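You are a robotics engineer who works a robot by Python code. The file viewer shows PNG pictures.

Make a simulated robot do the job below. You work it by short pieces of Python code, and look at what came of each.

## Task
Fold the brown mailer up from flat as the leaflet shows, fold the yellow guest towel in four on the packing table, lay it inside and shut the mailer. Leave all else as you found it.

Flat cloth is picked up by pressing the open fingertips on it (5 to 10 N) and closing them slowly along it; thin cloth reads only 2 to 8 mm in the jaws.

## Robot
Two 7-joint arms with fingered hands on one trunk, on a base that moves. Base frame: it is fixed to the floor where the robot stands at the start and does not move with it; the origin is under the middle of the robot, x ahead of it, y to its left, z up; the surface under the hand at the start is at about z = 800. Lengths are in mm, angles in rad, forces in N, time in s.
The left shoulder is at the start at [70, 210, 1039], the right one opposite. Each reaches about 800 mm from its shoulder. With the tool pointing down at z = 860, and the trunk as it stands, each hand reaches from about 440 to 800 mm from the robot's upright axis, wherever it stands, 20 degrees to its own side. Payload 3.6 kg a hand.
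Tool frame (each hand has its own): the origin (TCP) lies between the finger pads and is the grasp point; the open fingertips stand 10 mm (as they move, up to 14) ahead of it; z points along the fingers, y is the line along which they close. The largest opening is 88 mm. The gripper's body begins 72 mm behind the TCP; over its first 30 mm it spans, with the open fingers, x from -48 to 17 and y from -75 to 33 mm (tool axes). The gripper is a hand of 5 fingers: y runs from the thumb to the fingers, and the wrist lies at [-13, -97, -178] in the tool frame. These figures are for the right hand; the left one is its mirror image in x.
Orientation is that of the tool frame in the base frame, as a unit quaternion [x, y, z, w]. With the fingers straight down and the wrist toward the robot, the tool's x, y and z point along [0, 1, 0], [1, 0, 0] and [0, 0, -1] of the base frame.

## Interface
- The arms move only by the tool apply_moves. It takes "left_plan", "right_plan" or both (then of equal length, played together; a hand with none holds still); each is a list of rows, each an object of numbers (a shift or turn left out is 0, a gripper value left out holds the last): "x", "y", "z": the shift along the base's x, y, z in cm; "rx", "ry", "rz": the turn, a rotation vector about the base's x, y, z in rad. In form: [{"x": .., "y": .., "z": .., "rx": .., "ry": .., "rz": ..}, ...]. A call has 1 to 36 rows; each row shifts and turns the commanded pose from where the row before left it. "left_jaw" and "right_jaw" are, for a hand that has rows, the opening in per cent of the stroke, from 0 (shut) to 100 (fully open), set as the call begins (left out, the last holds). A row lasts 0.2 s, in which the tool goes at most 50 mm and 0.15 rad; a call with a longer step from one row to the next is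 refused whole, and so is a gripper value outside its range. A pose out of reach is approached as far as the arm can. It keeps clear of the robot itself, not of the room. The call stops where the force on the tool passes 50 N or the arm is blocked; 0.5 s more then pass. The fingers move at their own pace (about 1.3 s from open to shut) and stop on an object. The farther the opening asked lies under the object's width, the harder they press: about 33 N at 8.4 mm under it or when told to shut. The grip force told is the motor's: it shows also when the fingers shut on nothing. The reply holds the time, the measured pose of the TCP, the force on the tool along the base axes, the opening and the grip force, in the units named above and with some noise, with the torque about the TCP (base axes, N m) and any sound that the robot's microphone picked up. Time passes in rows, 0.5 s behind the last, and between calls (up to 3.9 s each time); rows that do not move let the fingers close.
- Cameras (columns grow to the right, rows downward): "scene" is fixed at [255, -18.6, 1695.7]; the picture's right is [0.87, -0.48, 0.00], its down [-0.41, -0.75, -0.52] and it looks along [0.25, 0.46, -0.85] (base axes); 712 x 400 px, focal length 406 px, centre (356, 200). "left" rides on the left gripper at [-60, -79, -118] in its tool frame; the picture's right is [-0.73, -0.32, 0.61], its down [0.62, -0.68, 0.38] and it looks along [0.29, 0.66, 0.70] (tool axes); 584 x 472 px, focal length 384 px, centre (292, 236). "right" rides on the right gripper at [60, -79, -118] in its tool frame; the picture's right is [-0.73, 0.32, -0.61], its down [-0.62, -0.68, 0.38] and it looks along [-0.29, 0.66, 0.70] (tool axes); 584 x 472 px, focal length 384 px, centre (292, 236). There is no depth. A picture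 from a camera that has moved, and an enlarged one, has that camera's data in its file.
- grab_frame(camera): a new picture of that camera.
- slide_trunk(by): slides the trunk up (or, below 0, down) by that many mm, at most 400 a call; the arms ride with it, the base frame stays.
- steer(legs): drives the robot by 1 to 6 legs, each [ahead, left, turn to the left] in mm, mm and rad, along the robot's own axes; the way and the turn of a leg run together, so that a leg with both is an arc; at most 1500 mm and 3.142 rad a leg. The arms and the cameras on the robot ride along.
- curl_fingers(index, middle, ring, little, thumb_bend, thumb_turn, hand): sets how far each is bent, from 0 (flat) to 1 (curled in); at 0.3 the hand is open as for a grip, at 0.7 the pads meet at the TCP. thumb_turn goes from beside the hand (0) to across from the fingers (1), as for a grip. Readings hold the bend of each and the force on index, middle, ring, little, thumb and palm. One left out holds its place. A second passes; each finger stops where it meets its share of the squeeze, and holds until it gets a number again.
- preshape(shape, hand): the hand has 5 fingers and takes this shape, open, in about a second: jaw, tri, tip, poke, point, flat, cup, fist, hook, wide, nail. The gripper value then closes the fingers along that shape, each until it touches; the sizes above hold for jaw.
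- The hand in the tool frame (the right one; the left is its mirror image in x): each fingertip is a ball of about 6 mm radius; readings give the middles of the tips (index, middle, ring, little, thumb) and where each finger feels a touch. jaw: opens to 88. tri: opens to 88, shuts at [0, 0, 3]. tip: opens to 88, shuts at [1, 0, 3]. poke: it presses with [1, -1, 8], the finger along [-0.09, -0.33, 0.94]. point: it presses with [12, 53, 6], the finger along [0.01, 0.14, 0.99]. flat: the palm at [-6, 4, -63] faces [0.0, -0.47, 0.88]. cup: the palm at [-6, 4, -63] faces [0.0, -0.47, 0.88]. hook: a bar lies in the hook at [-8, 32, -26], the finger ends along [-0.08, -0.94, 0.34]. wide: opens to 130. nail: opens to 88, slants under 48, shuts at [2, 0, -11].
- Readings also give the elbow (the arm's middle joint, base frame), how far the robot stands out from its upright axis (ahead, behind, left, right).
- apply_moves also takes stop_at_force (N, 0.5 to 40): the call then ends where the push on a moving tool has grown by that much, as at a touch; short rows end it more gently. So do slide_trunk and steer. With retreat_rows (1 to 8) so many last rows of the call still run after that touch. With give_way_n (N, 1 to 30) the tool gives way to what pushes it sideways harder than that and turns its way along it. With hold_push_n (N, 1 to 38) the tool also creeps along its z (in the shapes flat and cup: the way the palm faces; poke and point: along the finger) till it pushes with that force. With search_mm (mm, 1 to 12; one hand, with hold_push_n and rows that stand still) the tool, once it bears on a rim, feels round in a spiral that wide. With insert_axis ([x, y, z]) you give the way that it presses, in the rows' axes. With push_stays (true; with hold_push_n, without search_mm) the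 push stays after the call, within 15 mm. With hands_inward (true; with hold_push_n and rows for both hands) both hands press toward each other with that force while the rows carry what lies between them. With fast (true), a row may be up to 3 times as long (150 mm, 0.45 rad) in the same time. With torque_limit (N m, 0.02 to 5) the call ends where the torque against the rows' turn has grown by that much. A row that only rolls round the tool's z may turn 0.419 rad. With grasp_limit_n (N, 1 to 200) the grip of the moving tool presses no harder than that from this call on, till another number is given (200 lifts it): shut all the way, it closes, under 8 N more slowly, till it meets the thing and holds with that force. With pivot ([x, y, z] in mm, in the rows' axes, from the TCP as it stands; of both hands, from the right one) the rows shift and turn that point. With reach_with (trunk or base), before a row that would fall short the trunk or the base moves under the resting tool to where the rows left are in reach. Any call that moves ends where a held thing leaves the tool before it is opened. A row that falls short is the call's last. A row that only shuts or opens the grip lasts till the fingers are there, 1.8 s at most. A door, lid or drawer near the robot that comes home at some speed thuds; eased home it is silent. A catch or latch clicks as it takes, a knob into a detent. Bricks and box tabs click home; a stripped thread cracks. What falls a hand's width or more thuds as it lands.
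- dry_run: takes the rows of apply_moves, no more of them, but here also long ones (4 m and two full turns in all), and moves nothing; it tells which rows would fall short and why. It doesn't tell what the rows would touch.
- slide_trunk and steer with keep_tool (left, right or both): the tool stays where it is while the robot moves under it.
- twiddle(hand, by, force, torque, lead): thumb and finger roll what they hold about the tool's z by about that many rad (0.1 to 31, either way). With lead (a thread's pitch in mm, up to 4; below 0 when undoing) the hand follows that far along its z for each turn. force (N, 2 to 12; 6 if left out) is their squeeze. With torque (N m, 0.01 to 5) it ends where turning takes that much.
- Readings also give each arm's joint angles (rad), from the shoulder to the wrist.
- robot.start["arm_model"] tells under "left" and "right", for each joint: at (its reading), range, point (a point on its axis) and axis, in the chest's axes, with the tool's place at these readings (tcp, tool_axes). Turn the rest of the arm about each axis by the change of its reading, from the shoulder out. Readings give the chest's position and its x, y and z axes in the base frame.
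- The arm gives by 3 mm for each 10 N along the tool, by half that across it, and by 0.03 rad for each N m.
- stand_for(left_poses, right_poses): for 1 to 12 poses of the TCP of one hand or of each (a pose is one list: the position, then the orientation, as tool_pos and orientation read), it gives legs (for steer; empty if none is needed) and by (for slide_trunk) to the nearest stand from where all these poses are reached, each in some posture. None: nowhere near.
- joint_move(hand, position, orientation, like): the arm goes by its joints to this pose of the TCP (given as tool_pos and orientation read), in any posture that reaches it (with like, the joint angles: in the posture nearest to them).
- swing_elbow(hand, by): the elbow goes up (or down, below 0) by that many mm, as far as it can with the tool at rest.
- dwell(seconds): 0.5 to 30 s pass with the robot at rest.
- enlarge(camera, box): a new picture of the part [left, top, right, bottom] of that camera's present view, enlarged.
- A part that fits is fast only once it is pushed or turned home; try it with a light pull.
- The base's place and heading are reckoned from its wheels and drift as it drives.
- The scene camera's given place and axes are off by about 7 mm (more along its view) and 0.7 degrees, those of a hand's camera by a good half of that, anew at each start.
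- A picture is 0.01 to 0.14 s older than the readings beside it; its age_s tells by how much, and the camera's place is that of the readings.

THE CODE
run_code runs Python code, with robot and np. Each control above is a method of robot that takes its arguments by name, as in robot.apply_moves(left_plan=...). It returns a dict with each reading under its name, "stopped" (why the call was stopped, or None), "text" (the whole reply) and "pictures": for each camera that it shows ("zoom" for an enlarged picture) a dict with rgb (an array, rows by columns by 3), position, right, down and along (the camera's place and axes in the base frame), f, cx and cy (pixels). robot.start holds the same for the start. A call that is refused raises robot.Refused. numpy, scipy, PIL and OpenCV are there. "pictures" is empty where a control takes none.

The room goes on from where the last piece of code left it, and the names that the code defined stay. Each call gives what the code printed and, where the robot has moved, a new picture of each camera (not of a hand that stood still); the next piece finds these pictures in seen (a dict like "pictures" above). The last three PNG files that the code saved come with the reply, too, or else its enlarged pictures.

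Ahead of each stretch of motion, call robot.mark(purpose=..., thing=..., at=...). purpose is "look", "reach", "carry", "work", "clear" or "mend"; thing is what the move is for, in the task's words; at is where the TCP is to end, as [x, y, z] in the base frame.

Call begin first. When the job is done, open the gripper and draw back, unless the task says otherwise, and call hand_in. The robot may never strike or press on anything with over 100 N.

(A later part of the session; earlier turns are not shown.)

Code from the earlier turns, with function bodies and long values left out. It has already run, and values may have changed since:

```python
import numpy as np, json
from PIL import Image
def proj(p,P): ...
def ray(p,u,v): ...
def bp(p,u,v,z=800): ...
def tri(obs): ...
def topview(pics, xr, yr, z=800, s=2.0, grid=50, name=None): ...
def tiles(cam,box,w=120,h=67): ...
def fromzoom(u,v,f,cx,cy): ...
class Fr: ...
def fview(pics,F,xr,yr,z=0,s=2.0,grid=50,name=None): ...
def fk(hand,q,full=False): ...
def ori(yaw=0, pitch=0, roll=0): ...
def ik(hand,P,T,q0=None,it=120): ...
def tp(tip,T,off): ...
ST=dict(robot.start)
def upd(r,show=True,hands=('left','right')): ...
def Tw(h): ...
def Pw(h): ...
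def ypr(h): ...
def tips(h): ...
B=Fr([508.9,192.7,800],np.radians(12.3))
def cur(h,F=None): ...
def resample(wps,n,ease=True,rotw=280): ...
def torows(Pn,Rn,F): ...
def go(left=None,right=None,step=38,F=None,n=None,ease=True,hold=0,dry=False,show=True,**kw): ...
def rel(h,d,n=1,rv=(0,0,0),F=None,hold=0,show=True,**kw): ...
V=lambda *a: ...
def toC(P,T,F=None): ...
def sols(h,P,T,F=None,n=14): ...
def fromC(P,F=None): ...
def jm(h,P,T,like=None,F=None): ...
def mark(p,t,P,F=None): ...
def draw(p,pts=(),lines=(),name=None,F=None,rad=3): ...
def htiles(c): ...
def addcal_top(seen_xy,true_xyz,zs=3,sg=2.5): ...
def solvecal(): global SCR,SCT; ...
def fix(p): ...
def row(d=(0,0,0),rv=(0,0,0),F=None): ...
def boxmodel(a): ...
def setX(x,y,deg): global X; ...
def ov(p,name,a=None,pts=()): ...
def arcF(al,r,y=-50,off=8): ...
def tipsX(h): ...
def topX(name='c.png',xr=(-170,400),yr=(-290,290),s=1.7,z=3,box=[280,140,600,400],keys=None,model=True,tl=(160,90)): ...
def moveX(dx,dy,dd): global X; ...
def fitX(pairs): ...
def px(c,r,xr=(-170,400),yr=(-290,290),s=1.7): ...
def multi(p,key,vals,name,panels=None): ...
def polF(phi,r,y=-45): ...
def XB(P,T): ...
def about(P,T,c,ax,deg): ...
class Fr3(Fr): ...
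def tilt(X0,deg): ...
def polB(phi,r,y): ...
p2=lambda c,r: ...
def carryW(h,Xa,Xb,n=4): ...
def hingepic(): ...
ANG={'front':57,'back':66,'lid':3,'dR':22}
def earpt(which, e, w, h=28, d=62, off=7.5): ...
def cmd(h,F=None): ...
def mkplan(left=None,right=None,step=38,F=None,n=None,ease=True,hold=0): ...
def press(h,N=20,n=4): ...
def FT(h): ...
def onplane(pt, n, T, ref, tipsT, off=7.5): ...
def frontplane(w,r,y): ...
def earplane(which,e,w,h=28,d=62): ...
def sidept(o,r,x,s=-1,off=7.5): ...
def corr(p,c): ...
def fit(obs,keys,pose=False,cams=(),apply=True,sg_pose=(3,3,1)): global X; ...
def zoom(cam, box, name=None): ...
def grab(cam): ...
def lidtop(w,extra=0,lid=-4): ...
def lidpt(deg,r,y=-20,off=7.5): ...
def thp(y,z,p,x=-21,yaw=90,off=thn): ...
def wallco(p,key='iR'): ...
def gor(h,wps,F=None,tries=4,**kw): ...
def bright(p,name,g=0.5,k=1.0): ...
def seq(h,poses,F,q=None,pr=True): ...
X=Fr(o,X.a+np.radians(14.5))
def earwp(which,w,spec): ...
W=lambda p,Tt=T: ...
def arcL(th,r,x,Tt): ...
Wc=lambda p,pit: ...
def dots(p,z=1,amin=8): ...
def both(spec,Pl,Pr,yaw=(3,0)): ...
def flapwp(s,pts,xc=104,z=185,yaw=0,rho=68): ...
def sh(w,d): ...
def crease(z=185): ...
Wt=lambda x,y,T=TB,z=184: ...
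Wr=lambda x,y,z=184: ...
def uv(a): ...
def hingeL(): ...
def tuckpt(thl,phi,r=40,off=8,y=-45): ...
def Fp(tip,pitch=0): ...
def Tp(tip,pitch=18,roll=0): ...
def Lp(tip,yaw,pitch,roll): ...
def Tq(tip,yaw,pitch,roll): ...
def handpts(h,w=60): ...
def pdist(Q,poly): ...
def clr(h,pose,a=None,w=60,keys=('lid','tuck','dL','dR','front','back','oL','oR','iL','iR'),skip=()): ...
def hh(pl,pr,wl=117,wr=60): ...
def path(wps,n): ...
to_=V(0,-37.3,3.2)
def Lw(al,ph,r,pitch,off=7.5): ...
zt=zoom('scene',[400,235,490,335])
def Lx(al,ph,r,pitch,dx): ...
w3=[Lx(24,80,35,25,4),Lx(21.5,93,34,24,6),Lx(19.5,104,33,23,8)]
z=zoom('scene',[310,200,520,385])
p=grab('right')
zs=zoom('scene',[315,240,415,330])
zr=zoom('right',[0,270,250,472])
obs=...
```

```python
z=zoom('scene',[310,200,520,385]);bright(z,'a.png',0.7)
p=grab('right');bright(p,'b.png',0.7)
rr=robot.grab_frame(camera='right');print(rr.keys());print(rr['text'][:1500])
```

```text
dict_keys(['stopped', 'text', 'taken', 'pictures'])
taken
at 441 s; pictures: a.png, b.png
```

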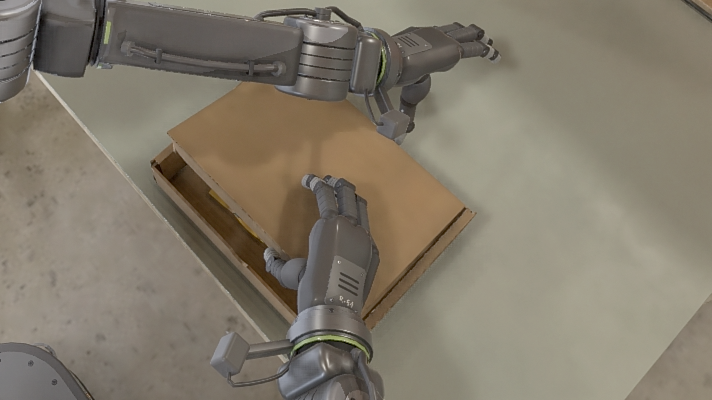

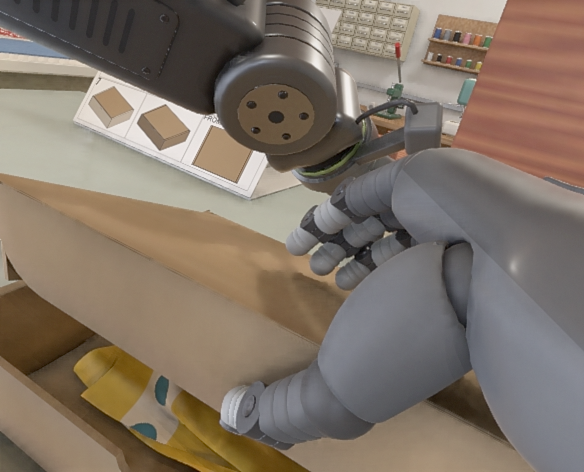

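```python
r=upd(robot.dwell(seconds=0.5))
print(FT('left')[4],ST['left_bend'],ST['left_touch'],FT('right')[4],ST['right_bend'],ST['right_touch'])
print(tipsX('right')[4],tipsX('left')[4])
z=zoom('scene',[310,200,520,385]);bright(z,'a.png',0.7)
p=grab('right');bright(p,'b.png',0.7)
```

```text
t 443.1 
  left pos(B) [139.6 -27.9  50.6] ypr [  0.1  12.1 -24.7] F(B) [ 4.2  0.7 -1.9] w 123.5 ff [0.0, 0.0, 0.0, 0.1, 4.6, 0.0]
  right pos(B) [-82.5 -25.8 108.9] ypr [15.2 22.9 35. ] F(B) [-4.2 -0.2  1.7] w 59.4 ff [0.1, 0.0, 0.0, 0.1, 4.0, 0.0]
[  1.3 -70.9 -14. ] [0.2, 0.2, 0.18, 0.09, 0.0, 1.0] [None, None, None, None, [-2.3, -78.2, -15.8]] [ -0.5 -36.8   1.6] [0.43, 0.43, 0.43, 0.43, 0.43, 0.99] [None, None, None, None, [-1.2, -32.1, 3.2]]
[-79.6 -30.7  93.1] [102.9 -18.6  47.7]
at 443 s; pictures: scene, a.png, b.png
```

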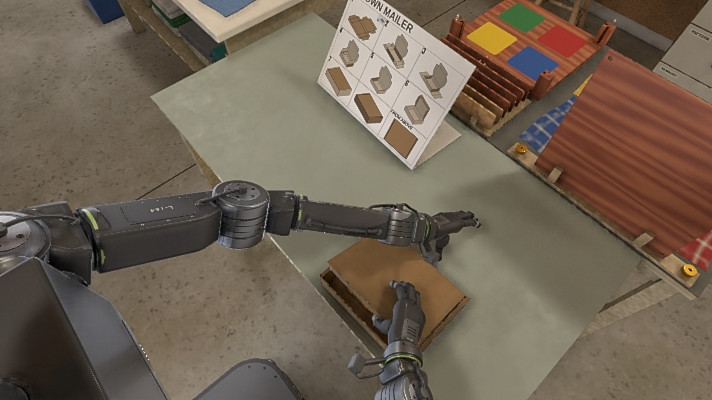

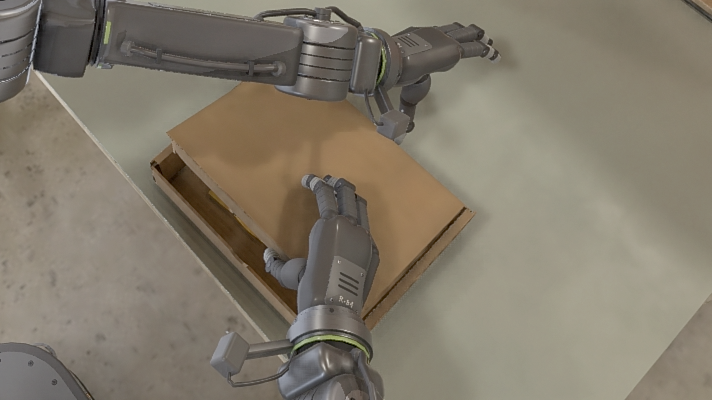

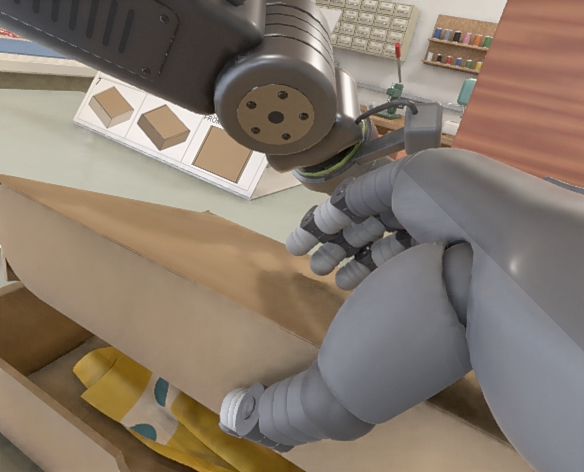

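```python
ANG.update(lid=73,tuck=115,front=89)
X0=X
X=Fr(X.w([-11,0,0]),X.a)
obs=[(p,'r',(208,211),'back',2),(p,'r',(50,405),'front',(1,2)),(p,'r',(100,441),'front',(1,2)),(p,'r',(100,336),'tuck',(3,4)),(p,'r',(210,408),'tuck',(3,4)),(p,'r',(150,255),'tuck',(0,7)),(p,'r',(300,335),'tuck',(0,7)),(p,'r',(100,194),'lid',(2,3)),
(z,None,(167,134),'lid',2),(z,None,(151,166),'front',2),(z,None,(465,207),'lid',0),(z,None,(471,211),'back',1),(z,None,(230,252),'front',(1,2)),(z,None,(230,208),'tuck',(0,7))]
fit(obs,['lid','tuck'],pose=True,cams=('r',),apply=True,sg_pose=(6,6,2))
print(np.round(X0.l(X.o),1),np.round(B.l(X.o),1),np.degrees(X.a-B.a))
print(tipsX('right'),tipsX('left')[4]);print(np.round(boxmodel(ANG)['tuck'][[0,3]],1))
ov(z,'a.png');ov(p,'b.png')
```

```text
{'lid': 73.4, 'tuck': 115.6} pose [0.4 3.9 0. ] 2.2 {'r': (array([ 0.1 , -0.01,  0.15]), array([-4.1,  6.7, -3.6]))}
res [1.3 0.3 0.6 0.  0.  2.2 1.4 0.5 1.1 3.5 1.2 2.2 1.2 5.6]
[-10.6   3.9   0. ] [-46.    0.9   0. ] 2.4905692745825356
[[ -7.  -12.7 123.1]
 [ -1.  -22.4 116.1]
 [  3.7 -35.3 110.9]
 [  8.4 -52.2 112.5]
 [-70.2 -32.   93.1]] [112.6 -26.9  47.7]
[[ -76.3 -112.   126.7]
 [ -71.8  -92.    73.9]]
at 443 s; pictures: a.png, b.png
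```

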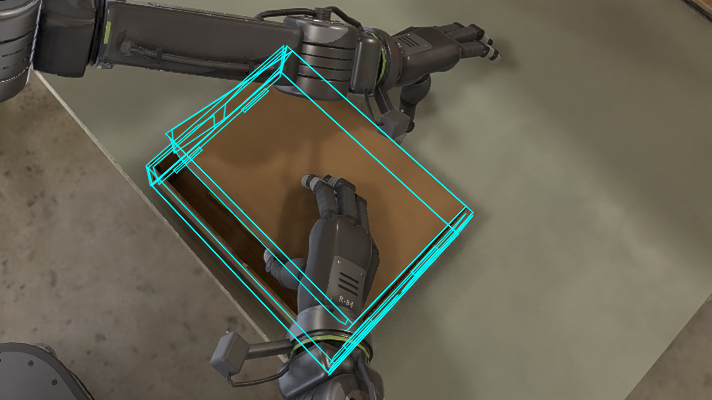

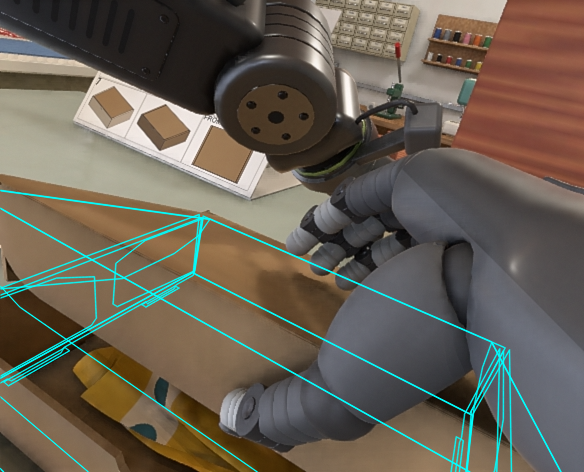

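```python
Pc,Tc=cmd('right',X);th=Pc+Tc@to_;print(np.round(th,1))
yw=15-2.5
wA=[Tq(th+V(-3,0,-11),yw,27,35),Tq(th+V(-6,0,-23),yw,31,35)]
for q in wA: print(np.round(q[0]+FT('right')@q[1].T,1))
mark('work',"mailer's lid",wA[-1][0],X)
r=go(right=wA,F=X,step=9)
print(tipsX('right'),tipsX('left')[4],ST['right_touch'],ST['left_force'],ST['left_bend'])
z=zoom('scene',[310,200,520,385]);bright(z,'a.png',0.7)
p=grab('right');bright(p,'b.png',0.7)
```

```text
[-69.8 -30.5  91.4]
[[-1.150e+01 -1.320e+01  1.162e+02]
 [-5.000e+00 -2.280e+01  1.094e+02]
 [-1.000e-01 -3.570e+01  1.044e+02]
 [ 4.500e+00 -5.270e+01  1.061e+02]
 [-7.250e+01 -3.180e+01  8.150e+01]]
[[-17.1 -13.8 108.5]
 [-10.2 -23.3 102.1]
 [ -4.9 -36.1  97.2]
 [ -0.4 -53.1  98.9]
 [-75.6 -31.8  69.5]]
t 445.1 right joints allow a turn about the tool's z of: [1.396, -4.887]
  right pos(B) [-90.7 -25.6  89.7] ypr [15.  30.7 35.1] F(B) [-3.6  1.   0.9] w 57.7 ff [0.1, 0.0, 0.0, 0.0, 3.5, 0.0]
[[-17.3 -12.6 108.2]
 [-10.4 -22.1 101.8]
 [ -5.2 -34.9  96.8]
 [ -0.7 -51.9  98.6]
 [-76.4 -29.3  70.8]] [111.6 -27.   48.8] [None, None, None, None, [-1.3, -32.6, 3.1]] [3.3, 1.0, -0.9] [0.2, 0.2, 0.18, 0.09, 0.0, 1.0]
at 445 s; pictures: scene, right, a.png, b.png
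```

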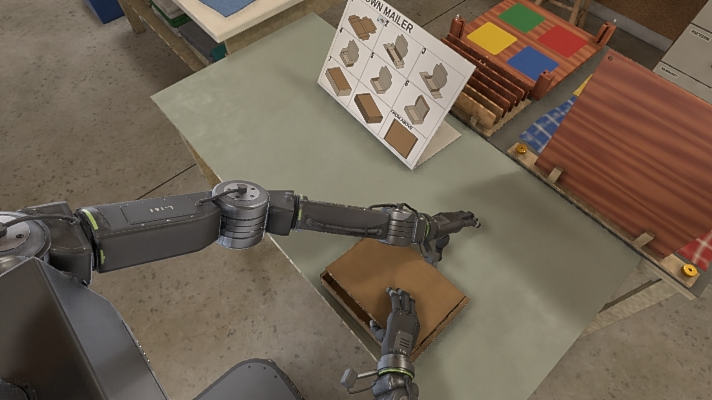

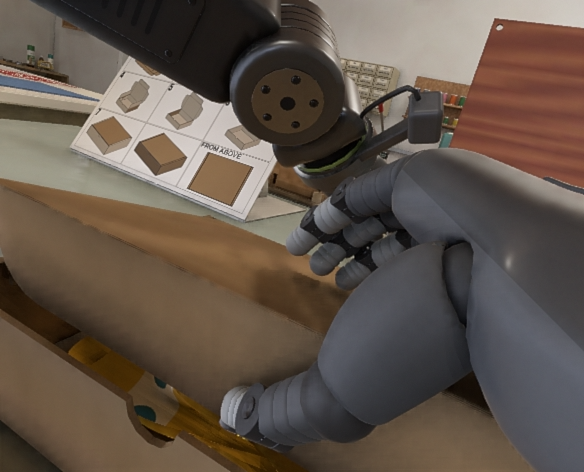

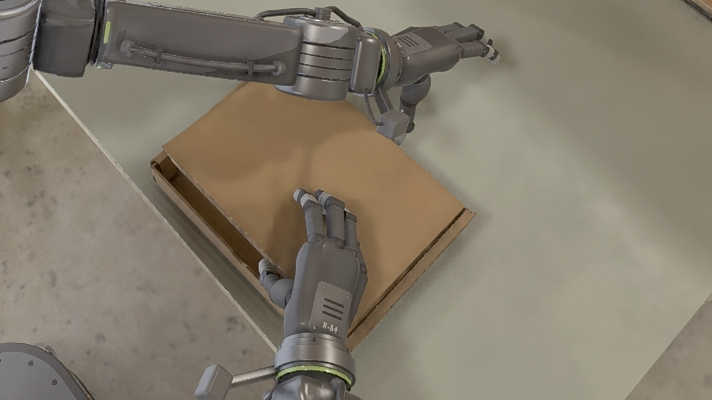

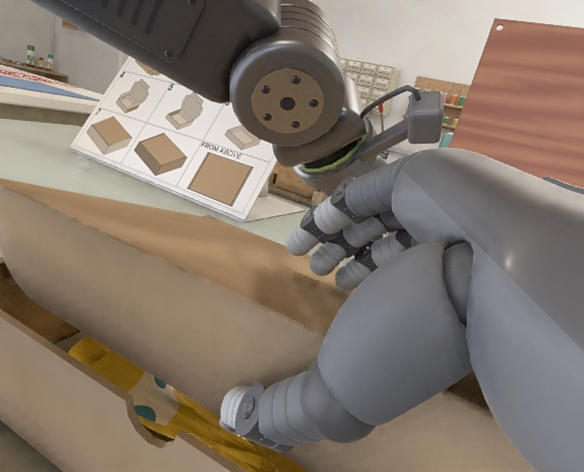

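```python
ANG.update(lid=80,tuck=112)
obs=[(p,'r',(210,216),'back',2),(p,'r',(50,345),'front',(1,2)),(p,'r',(120,396),'front',(1,2)),(p,'r',(240,466),'front',(1,2)),(p,'r',(100,342),'tuck',(3,4)),(p,'r',(210,411),'tuck',(3,4)),(p,'r',(150,257),'tuck',(0,7)),(p,'r',(300,330),'tuck',(0,7)),(p,'r',(100,196),'lid',(2,3)),
(z,None,(162,147),'lid',2),(z,None,(151,165),'front',2),(z,None,(465,208),'lid',0),(z,None,(472,212),'back',1),(z,None,(230,250),'front',(1,2)),(z,None,(230,222),'tuck',(0,7))]
fit(obs,['lid','tuck'],pose=True,cams=('r',),apply=True,sg_pose=(3,3,1))
print(np.round(boxmodel(ANG)['tuck'][[0,3]],1),tipsX('right'))
z2=zoom('scene',[312,255,392,335]);bright(z2,'a.png',0.7)
z3=zoom('scene',[395,280,485,365]);bright(z3,'b.png',0.7)
```

```text
{'lid': 80.8, 'tuck': 112.0} pose [0.7 0.2 0. ] -0.37 {'r': (array([0.02, 0.02, 0.01]), array([-2.9,  5.6, -3.1]))}
res [1.6 0.1 0.7 1.9 0.  0.  0.7 0.2 1.1 0.6 2.8 1.8 1.3 1.8 3.1]
[[ -83.5 -112.   103.2]
 [ -75.4  -92.    50.8]] [[-17.9 -12.9 108.2]
 [-11.  -22.4 101.8]
 [ -5.6 -35.2  96.8]
 [ -1.  -52.1  98.6]
 [-76.9 -30.   70.8]]
at 448 s; pictures: a.png, b.png
```

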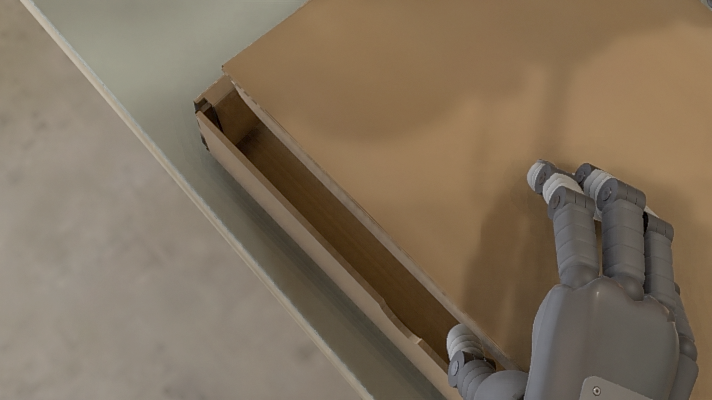

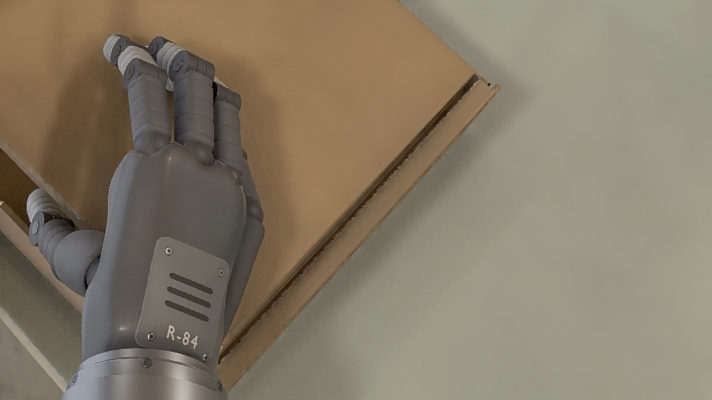

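```python
ring=FT('right')[2];dl=V(5,0,2)
def Rg(x,al,pitch,roll=35,y=-35,yaw=13):
    zz=60.3+(100+dl[0]-x)*np.tan(np.radians(al))+(1.9+6.2)/np.cos(np.radians(al))+dl[2]
    T=ori(yaw,pitch,roll);return (tp(V(x,y,zz),T,ring),T)
wB=[Rg(-8,12.6,26),Rg(-17,11,18),Rg(-32,8,9,32),Rg(-46,4,2,28)]
wC=[Rg(-50,0,-2,26)]
for q,al in zip(wB+wC,[12.6,11,8,4,0]):
    print(al,np.round(q[0]+FT('right')@q[1].T,1)[[2,4,0]].tolist(),clr('right',(q[0]-dl,q[1]),dict(lid=94-al,tuck=90),keys=('front','lid')),hh(cur('left',X),q))
seq('right',wB+wC,X)
```

```text
12.6 [[-8.0, -35.0, 95.9], [-81.1, -30.3, 75.5], [-19.4, -12.5, 107.8]] [(0.1, 'lid', 'f-23'), (9.1, 'front', 'thumb1')] (53, 'cam', 'fm')
11 [[-17.0, -35.0, 94.3], [-92.2, -30.8, 83.9], [-26.7, -12.1, 106.9]] [(0.1, 'lid', 'f-23'), (11.3, 'front', 'thumb1')] (55, 'cam', 'fm')
8 [[-32.0, -35.0, 89.7], [-107.9, -30.3, 89.7], [-39.7, -11.0, 101.6]] [(0.0, 'lid', 'f-23'), (20.8, 'front', 'thumb1')] (64, 'cam', 'fm')
4 [[-46.0, -35.0, 81.0], [-121.5, -29.4, 88.3], [-52.4, -9.9, 91.2]] [(-0.0, 'lid', 'f-23'), (28.7, 'front', 'thumb1')] (75, 'cam', 'fm')
0 [[-50.0, -35.0, 70.4], [-124.9, -29.0, 82.0], [-55.8, -9.4, 79.8]] [(-0.0, 'lid', 'f-23'), (28.1, 'front', 'thumb1')] (80, 'cam', 'fm')
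   [-49. -25.  92.] [ 0.36  0.89 -0.99  2.01  0.07 -0.27  1.32] 0.0 0.51 elb [-390. -393.  232.]
   [-58. -25.  96.] [ 0.49  0.94 -1.1   2.06  0.29 -0.39  1.27] 0.0 0.45 elb [-372. -402.  253.]
   [-73. -24.  96.] [ 0.6   0.95 -1.18  2.13  0.47 -0.59  1.23] 0.0 0.39 elb [-356. -404.  267.]
   [-86. -23.  90.] [ 0.67  0.93 -1.21  2.16  0.56 -0.77  1.21] 0.0 0.35 elb [-344. -399.  269.]
   [-89. -23.  81.] [ 0.7   0.9  -1.24  2.14  0.62 -0.85  1.19] 0.0 0.37 elb [-335. -392.  268.]
at 448 s; pictures: none, as the robot has not moved
```

```python
mark('work',"mailer's lid",wB[-1][0],X)
r=gor('right',wB,X,step=11)
print(tipsX('right'),tipsX('left')[4],ST['right_touch'],ST['left_force'],ST['left_bend'],ST['right_bend'])
z=zoom('scene',[310,200,520,385]);bright(z,'a.png',0.7)
p=grab('right');bright(p,'b.png',0.7)
```

```text
t 451.2 right joints allow a turn about the tool's z of: [2.793, -5.934]
  right pos(B) [-130.1  -26.8   91.4] ypr [14.8  2.6 27.7] F(B) [ 1.3 -0.2  1.6] w 59.9 ff [0.0, 0.1, 2.4, 0.0, 0.0, 0.0]
[[ -52.2  -11.7   92.7]
 [ -49.8  -23.8   86.5]
 [ -44.2  -36.9   82.4]
 [ -40.8  -53.4   86. ]
 [-121.3  -30.9   87. ]] [119.2 -32.   43.3] [None, None, [-26.1, 38.2, 6.7], None, None] [-0.3, -0.1, -0.4] [0.2, 0.2, 0.18, 0.09, 0.0, 1.0] [0.43, 0.43, 0.43, 0.43, 0.43, 0.99]
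at 451 s; pictures: scene, right, left, a.png, b.png
```

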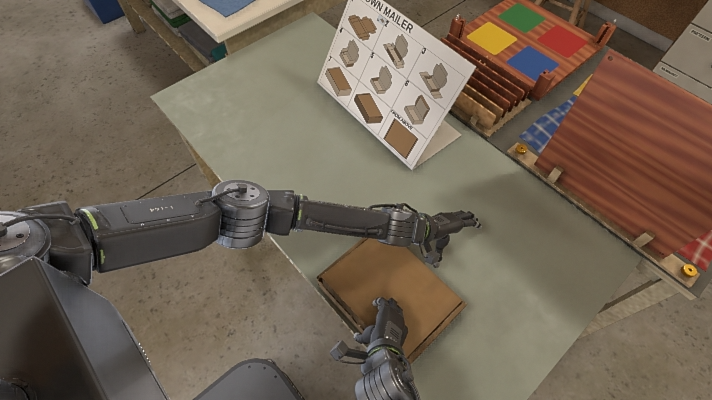

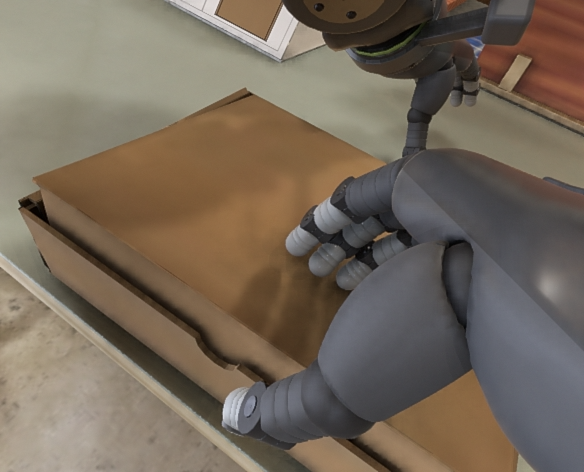

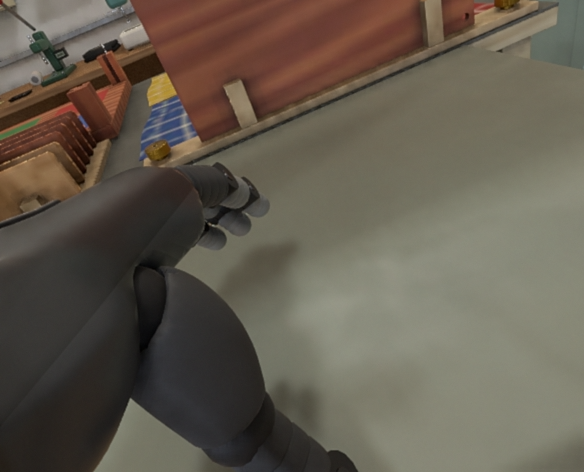

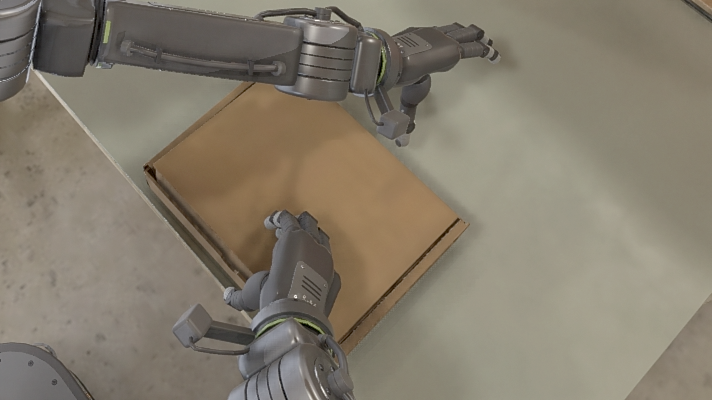

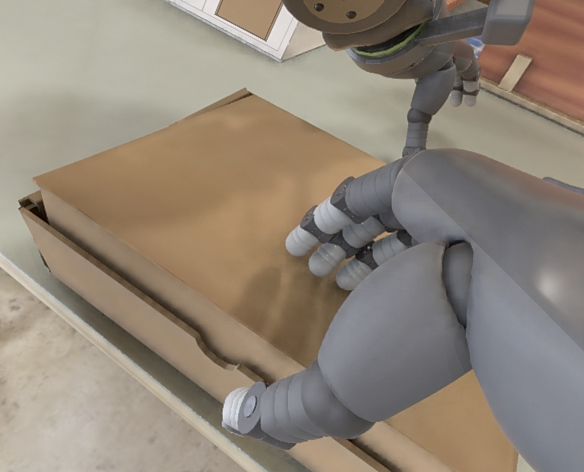

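```python
Pc,Tc=cmd('right',X)
mark('work',"mailer's lid",Pc+V(3,0,-18),X)
r=rel('right',(3,0,-20),n=8,F=X,stop_at_force=7)
print(r['text'][-600:])
print(tipsX('right'),ST['right_touch'],ST['right_bend'])
z=zoom('scene',[305,200,515,385]);bright(z,'a.png',0.7)
p=grab('right');bright(p,'b.png',0.7)
```

```text
t 453.2 right joints allow a turn about the tool's z of: [2.967, -5.76]
  right pos(B) [-127.2  -26.6   73.1] ypr [14.8  2.6 27.7] F(B) [-1.7 -1.4  4.5] w 59.9 ff [0.0, 0.1, 4.7, 0.0, 0.1, 0.0]
.0]
right_fingertips: [[4.7, 35.6, 2.8], [-9.1, 35.0, 2.6], [-22.9, 34.6, -1.0], [-36.7, 37.3, -11.3], [0.3, -36.2, 3.3]]
right_touch: [-, -, [-26.5, 36.2, 6.0], -, -]
right_joint angles: [0.874, 0.948, -1.508, 2.115, 0.419, -0.654, 1.431]
right_elbow: [278.4, -265.0, 1097.4]
right joints allow a turn about the tool's z of: [2.967, -5.76]
trunk travel left (down, up): [-763.0, 177.0]
robot x, y, heading: [-37.9, 115.5, 0.217]
stands out: [764.0, 267.0, 267.0, 507.0]
chest position: [-36.2, 114.9, 1227.1]
chest axes: [[0.9765, 0.2156, -0.0023], [-0.2156, 0.9765, 0.0011], [0.0025, -0.0006, 1.0]]
[[ -49.3  -11.6   74.4]
 [ -46.9  -23.7   68.2]
 [ -44.1  -37.3   64.9]
 [ -37.9  -53.3   67.7]
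 [-118.4  -30.9   68.7]] [None, None, [-26.5, 36.2, 6.0], None, None] [0.43, 0.43, 0.44, 0.43, 0.43, 0.99]
at 453 s; pictures: scene, right, a.png, b.png
```

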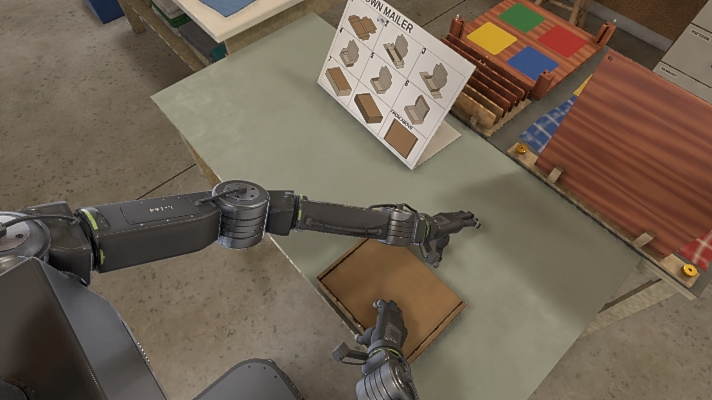

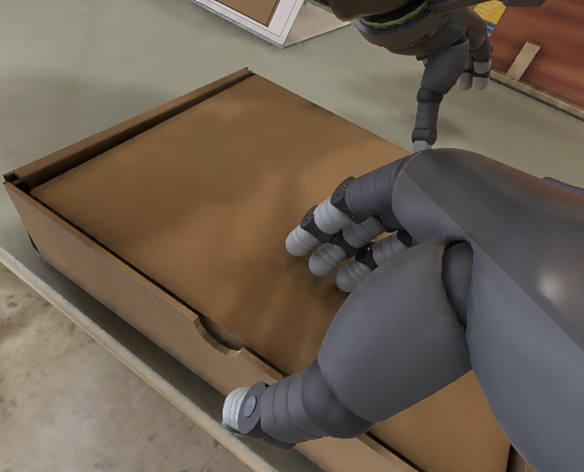

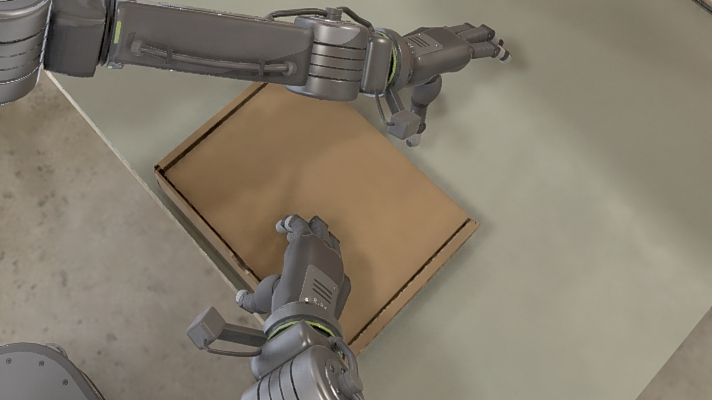

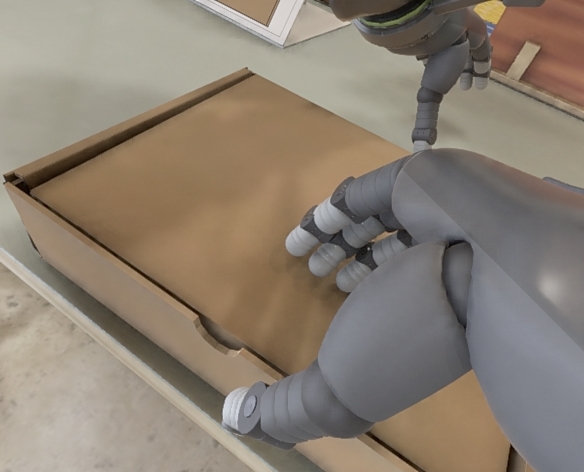

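```python
Pr,Tr=cmd('right',X);Pl,Tl=cmd('left',X)
wr=[(Pr+V(0,0,30),Tr),(Pr+V(-8,-25,80),ori(12,8,28)),(V(-120,-150,200),ori(15,12,25))]
wl=[(Pl+V(10,6,40),Tl),(V(180,70,140),ori(-15,10,-18)),(V(90,190,195),ori(-45,8,-8)),(V(-20,245,200),ori(-60,5,0))]
ANG.update(lid=95,tuck=90)
for ps in path([(Pl,Tl)]+wl,10): print(np.round(ps[0]),clr('left',ps,w=130)[:1])
print(seq('right',wr,X,pr=False),seq('left',wl,X,pr=False))
mark('clear',"mailer",wr[-1][0],X)
r=go(left=wl,right=wr,F=X,step=34,right_jaw=100,left_jaw=100)
z=zoom('scene',[305,210,500,385]);bright(z,'a.png',0.8)
p=grab('right');bright(p,'b.png',0.7)
pL=grab('left');bright(pL,'c.png',0.7)
```

```text
[184. -37.  51.] [(4.9, 'back', 'thumb1')]
[193. -29.  92.] [(27.6, 'back', 'thumb1')]
[188.  10. 111.] [(42.9, 'back', 'thumb1')]
[183.  49. 130.] [(61.2, 'back', 'thumb1')]
[169.  85. 147.] [(77.0, 'iL', 'thumb1')]
[144. 118. 162.] [(94.8, 'oL', 'thumb1')]
[119. 151. 177.] [(125.3, 'oL', 'thumb1')]
[ 95. 184. 192.] [(152.6, 'oL', 'f5')]
[ 58. 206. 196.] [(150.6, 'oL', 'f-9')]
[ 19. 225. 198.] [(154.0, 'oL', 'f5')]
[-20. 245. 200.] [(158.4, 'oL', 'f5')]
[(np.float64(0.0), np.float64(0.35)), (np.float64(0.0), np.float64(0.19)), (np.float64(0.0), np.float64(0.09))] [(np.float64(0.0), np.float64(0.44)), (np.float64(0.0), np.float64(0.75)), (np.float64(0.0), np.float64(0.59)), (np.float64(0.0), np.float64(0.53))]
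t 457.4 left joints allow a turn about the tool's z of: [1.745, -1.222] | right joints allow a turn about the tool's z of: [0.349, 0.0]
  left pos(B) [-76.9 246.7 202.7] ypr [-57.9   5.1  -0.2] F(B) [ 0.5 -0.2  0.8] w 129.7 ff [0.1, 0.1, 0.1, 0.1, 0.0, 0.0]
  right pos(B) [-159.8 -152.3  199.5] ypr [17.4 12.2 25. ] F(B) [-0.2 -0.2  0. ] w 129.2 ff [0.0, 0.1, 0.0, 0.0, 0.0, 0.0]
at 457 s; pictures: scene, right, left, a.png, b.png, c.png
```

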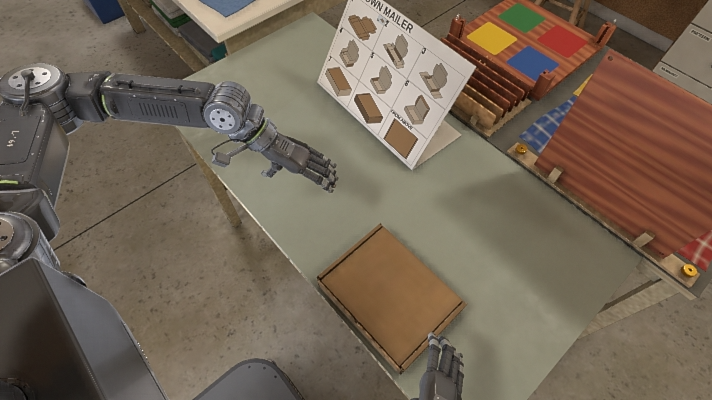

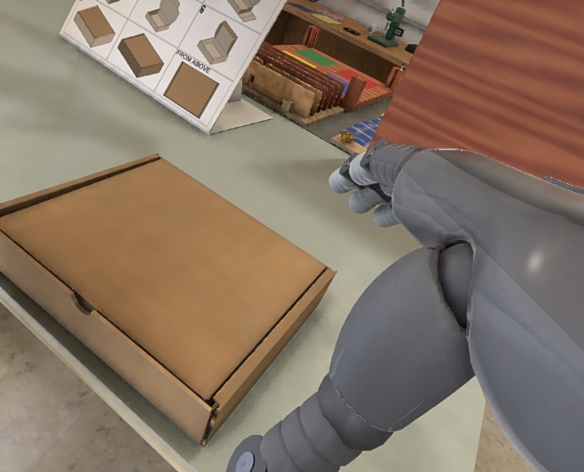

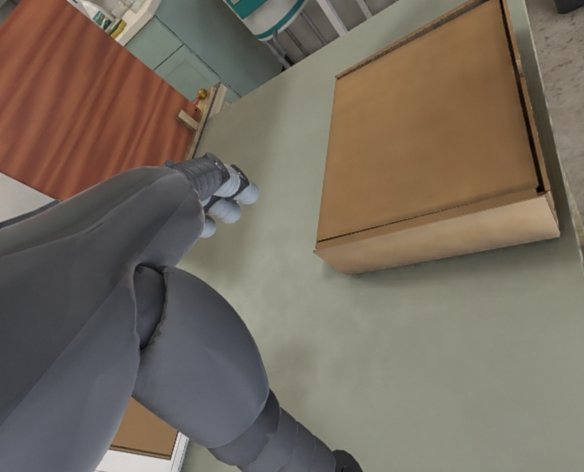

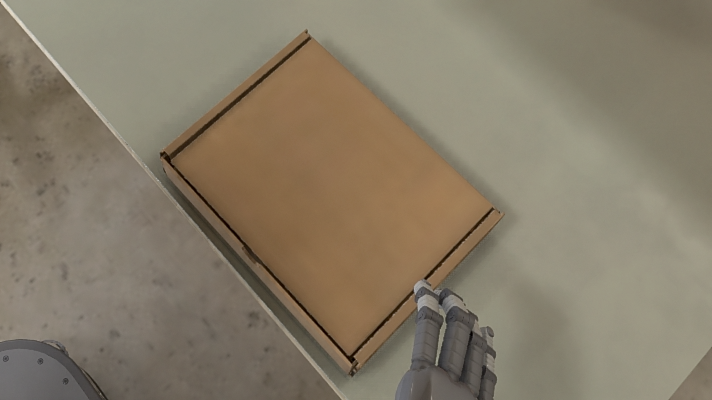

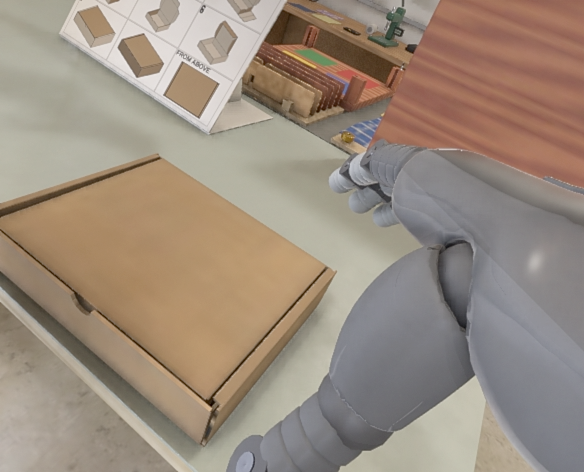

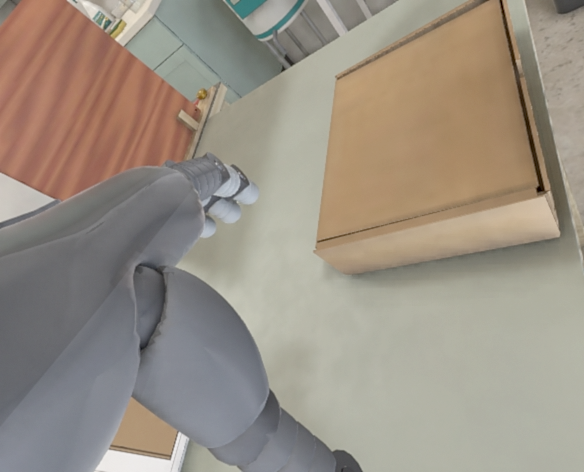

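```python
a=zoom('right',[60,270,260,450]);aL=zoom('left',[470,130,584,250])
r=upd(robot.dwell(seconds=15),show=False);print(r['clock'],r['stopped'])
b=zoom('right',[60,270,260,450]);bL=zoom('left',[470,130,584,250])
Image.fromarray(np.hstack([a['rgb'],b['rgb']])).save('a.png')
Image.fromarray(np.hstack([aL['rgb'],bL['rgb']])).save('b.png')
zz=zoom('scene',[315,0,485,180],'c.png')
```

```text
472.4 None
at 472 s; pictures: scene, a.png, b.png, c.png
```

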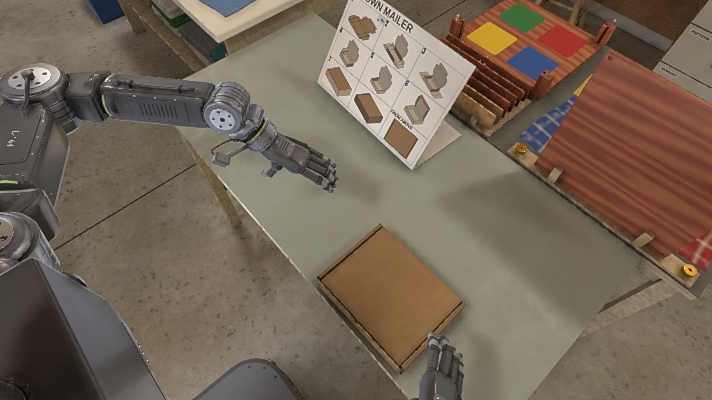

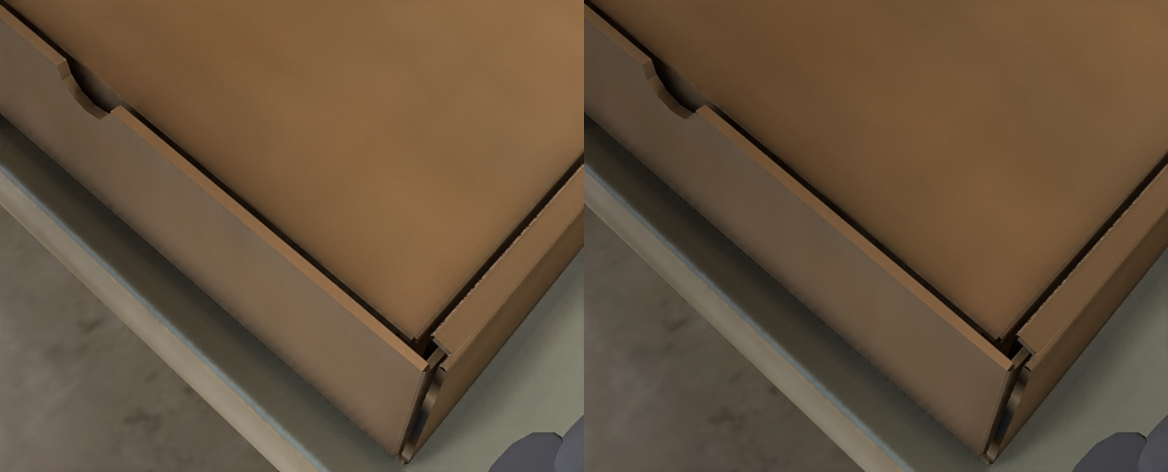

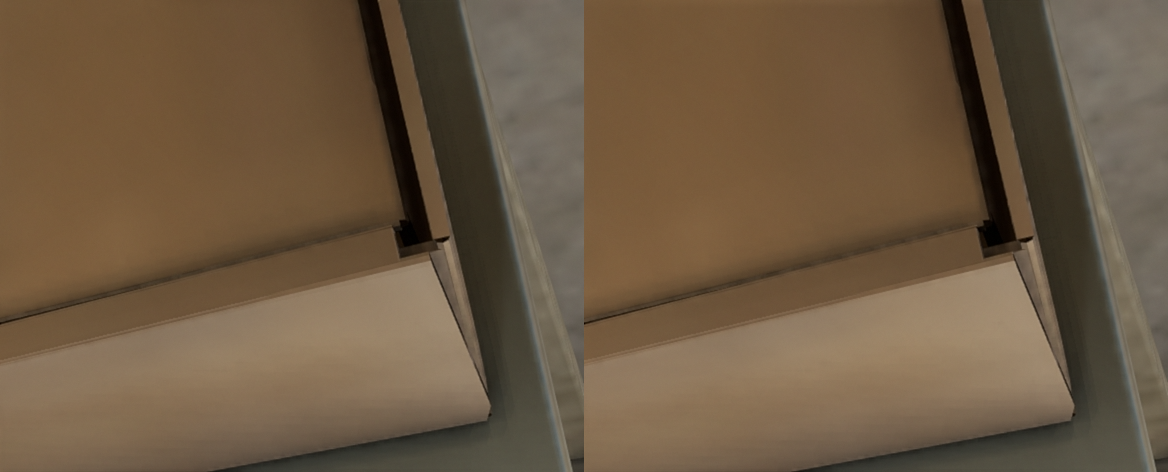

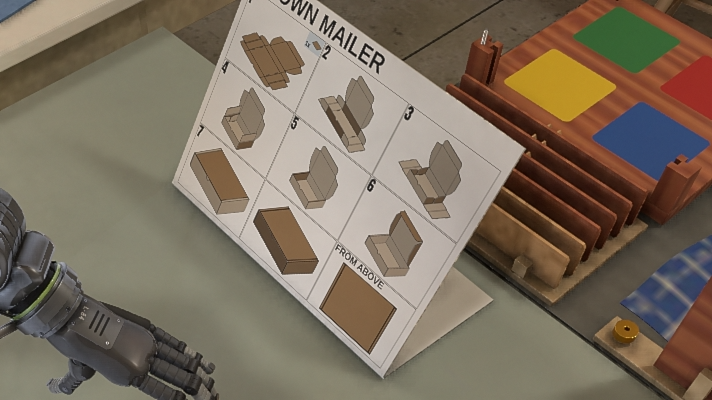

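Request:
hand_in()

```text
Handed in.
```

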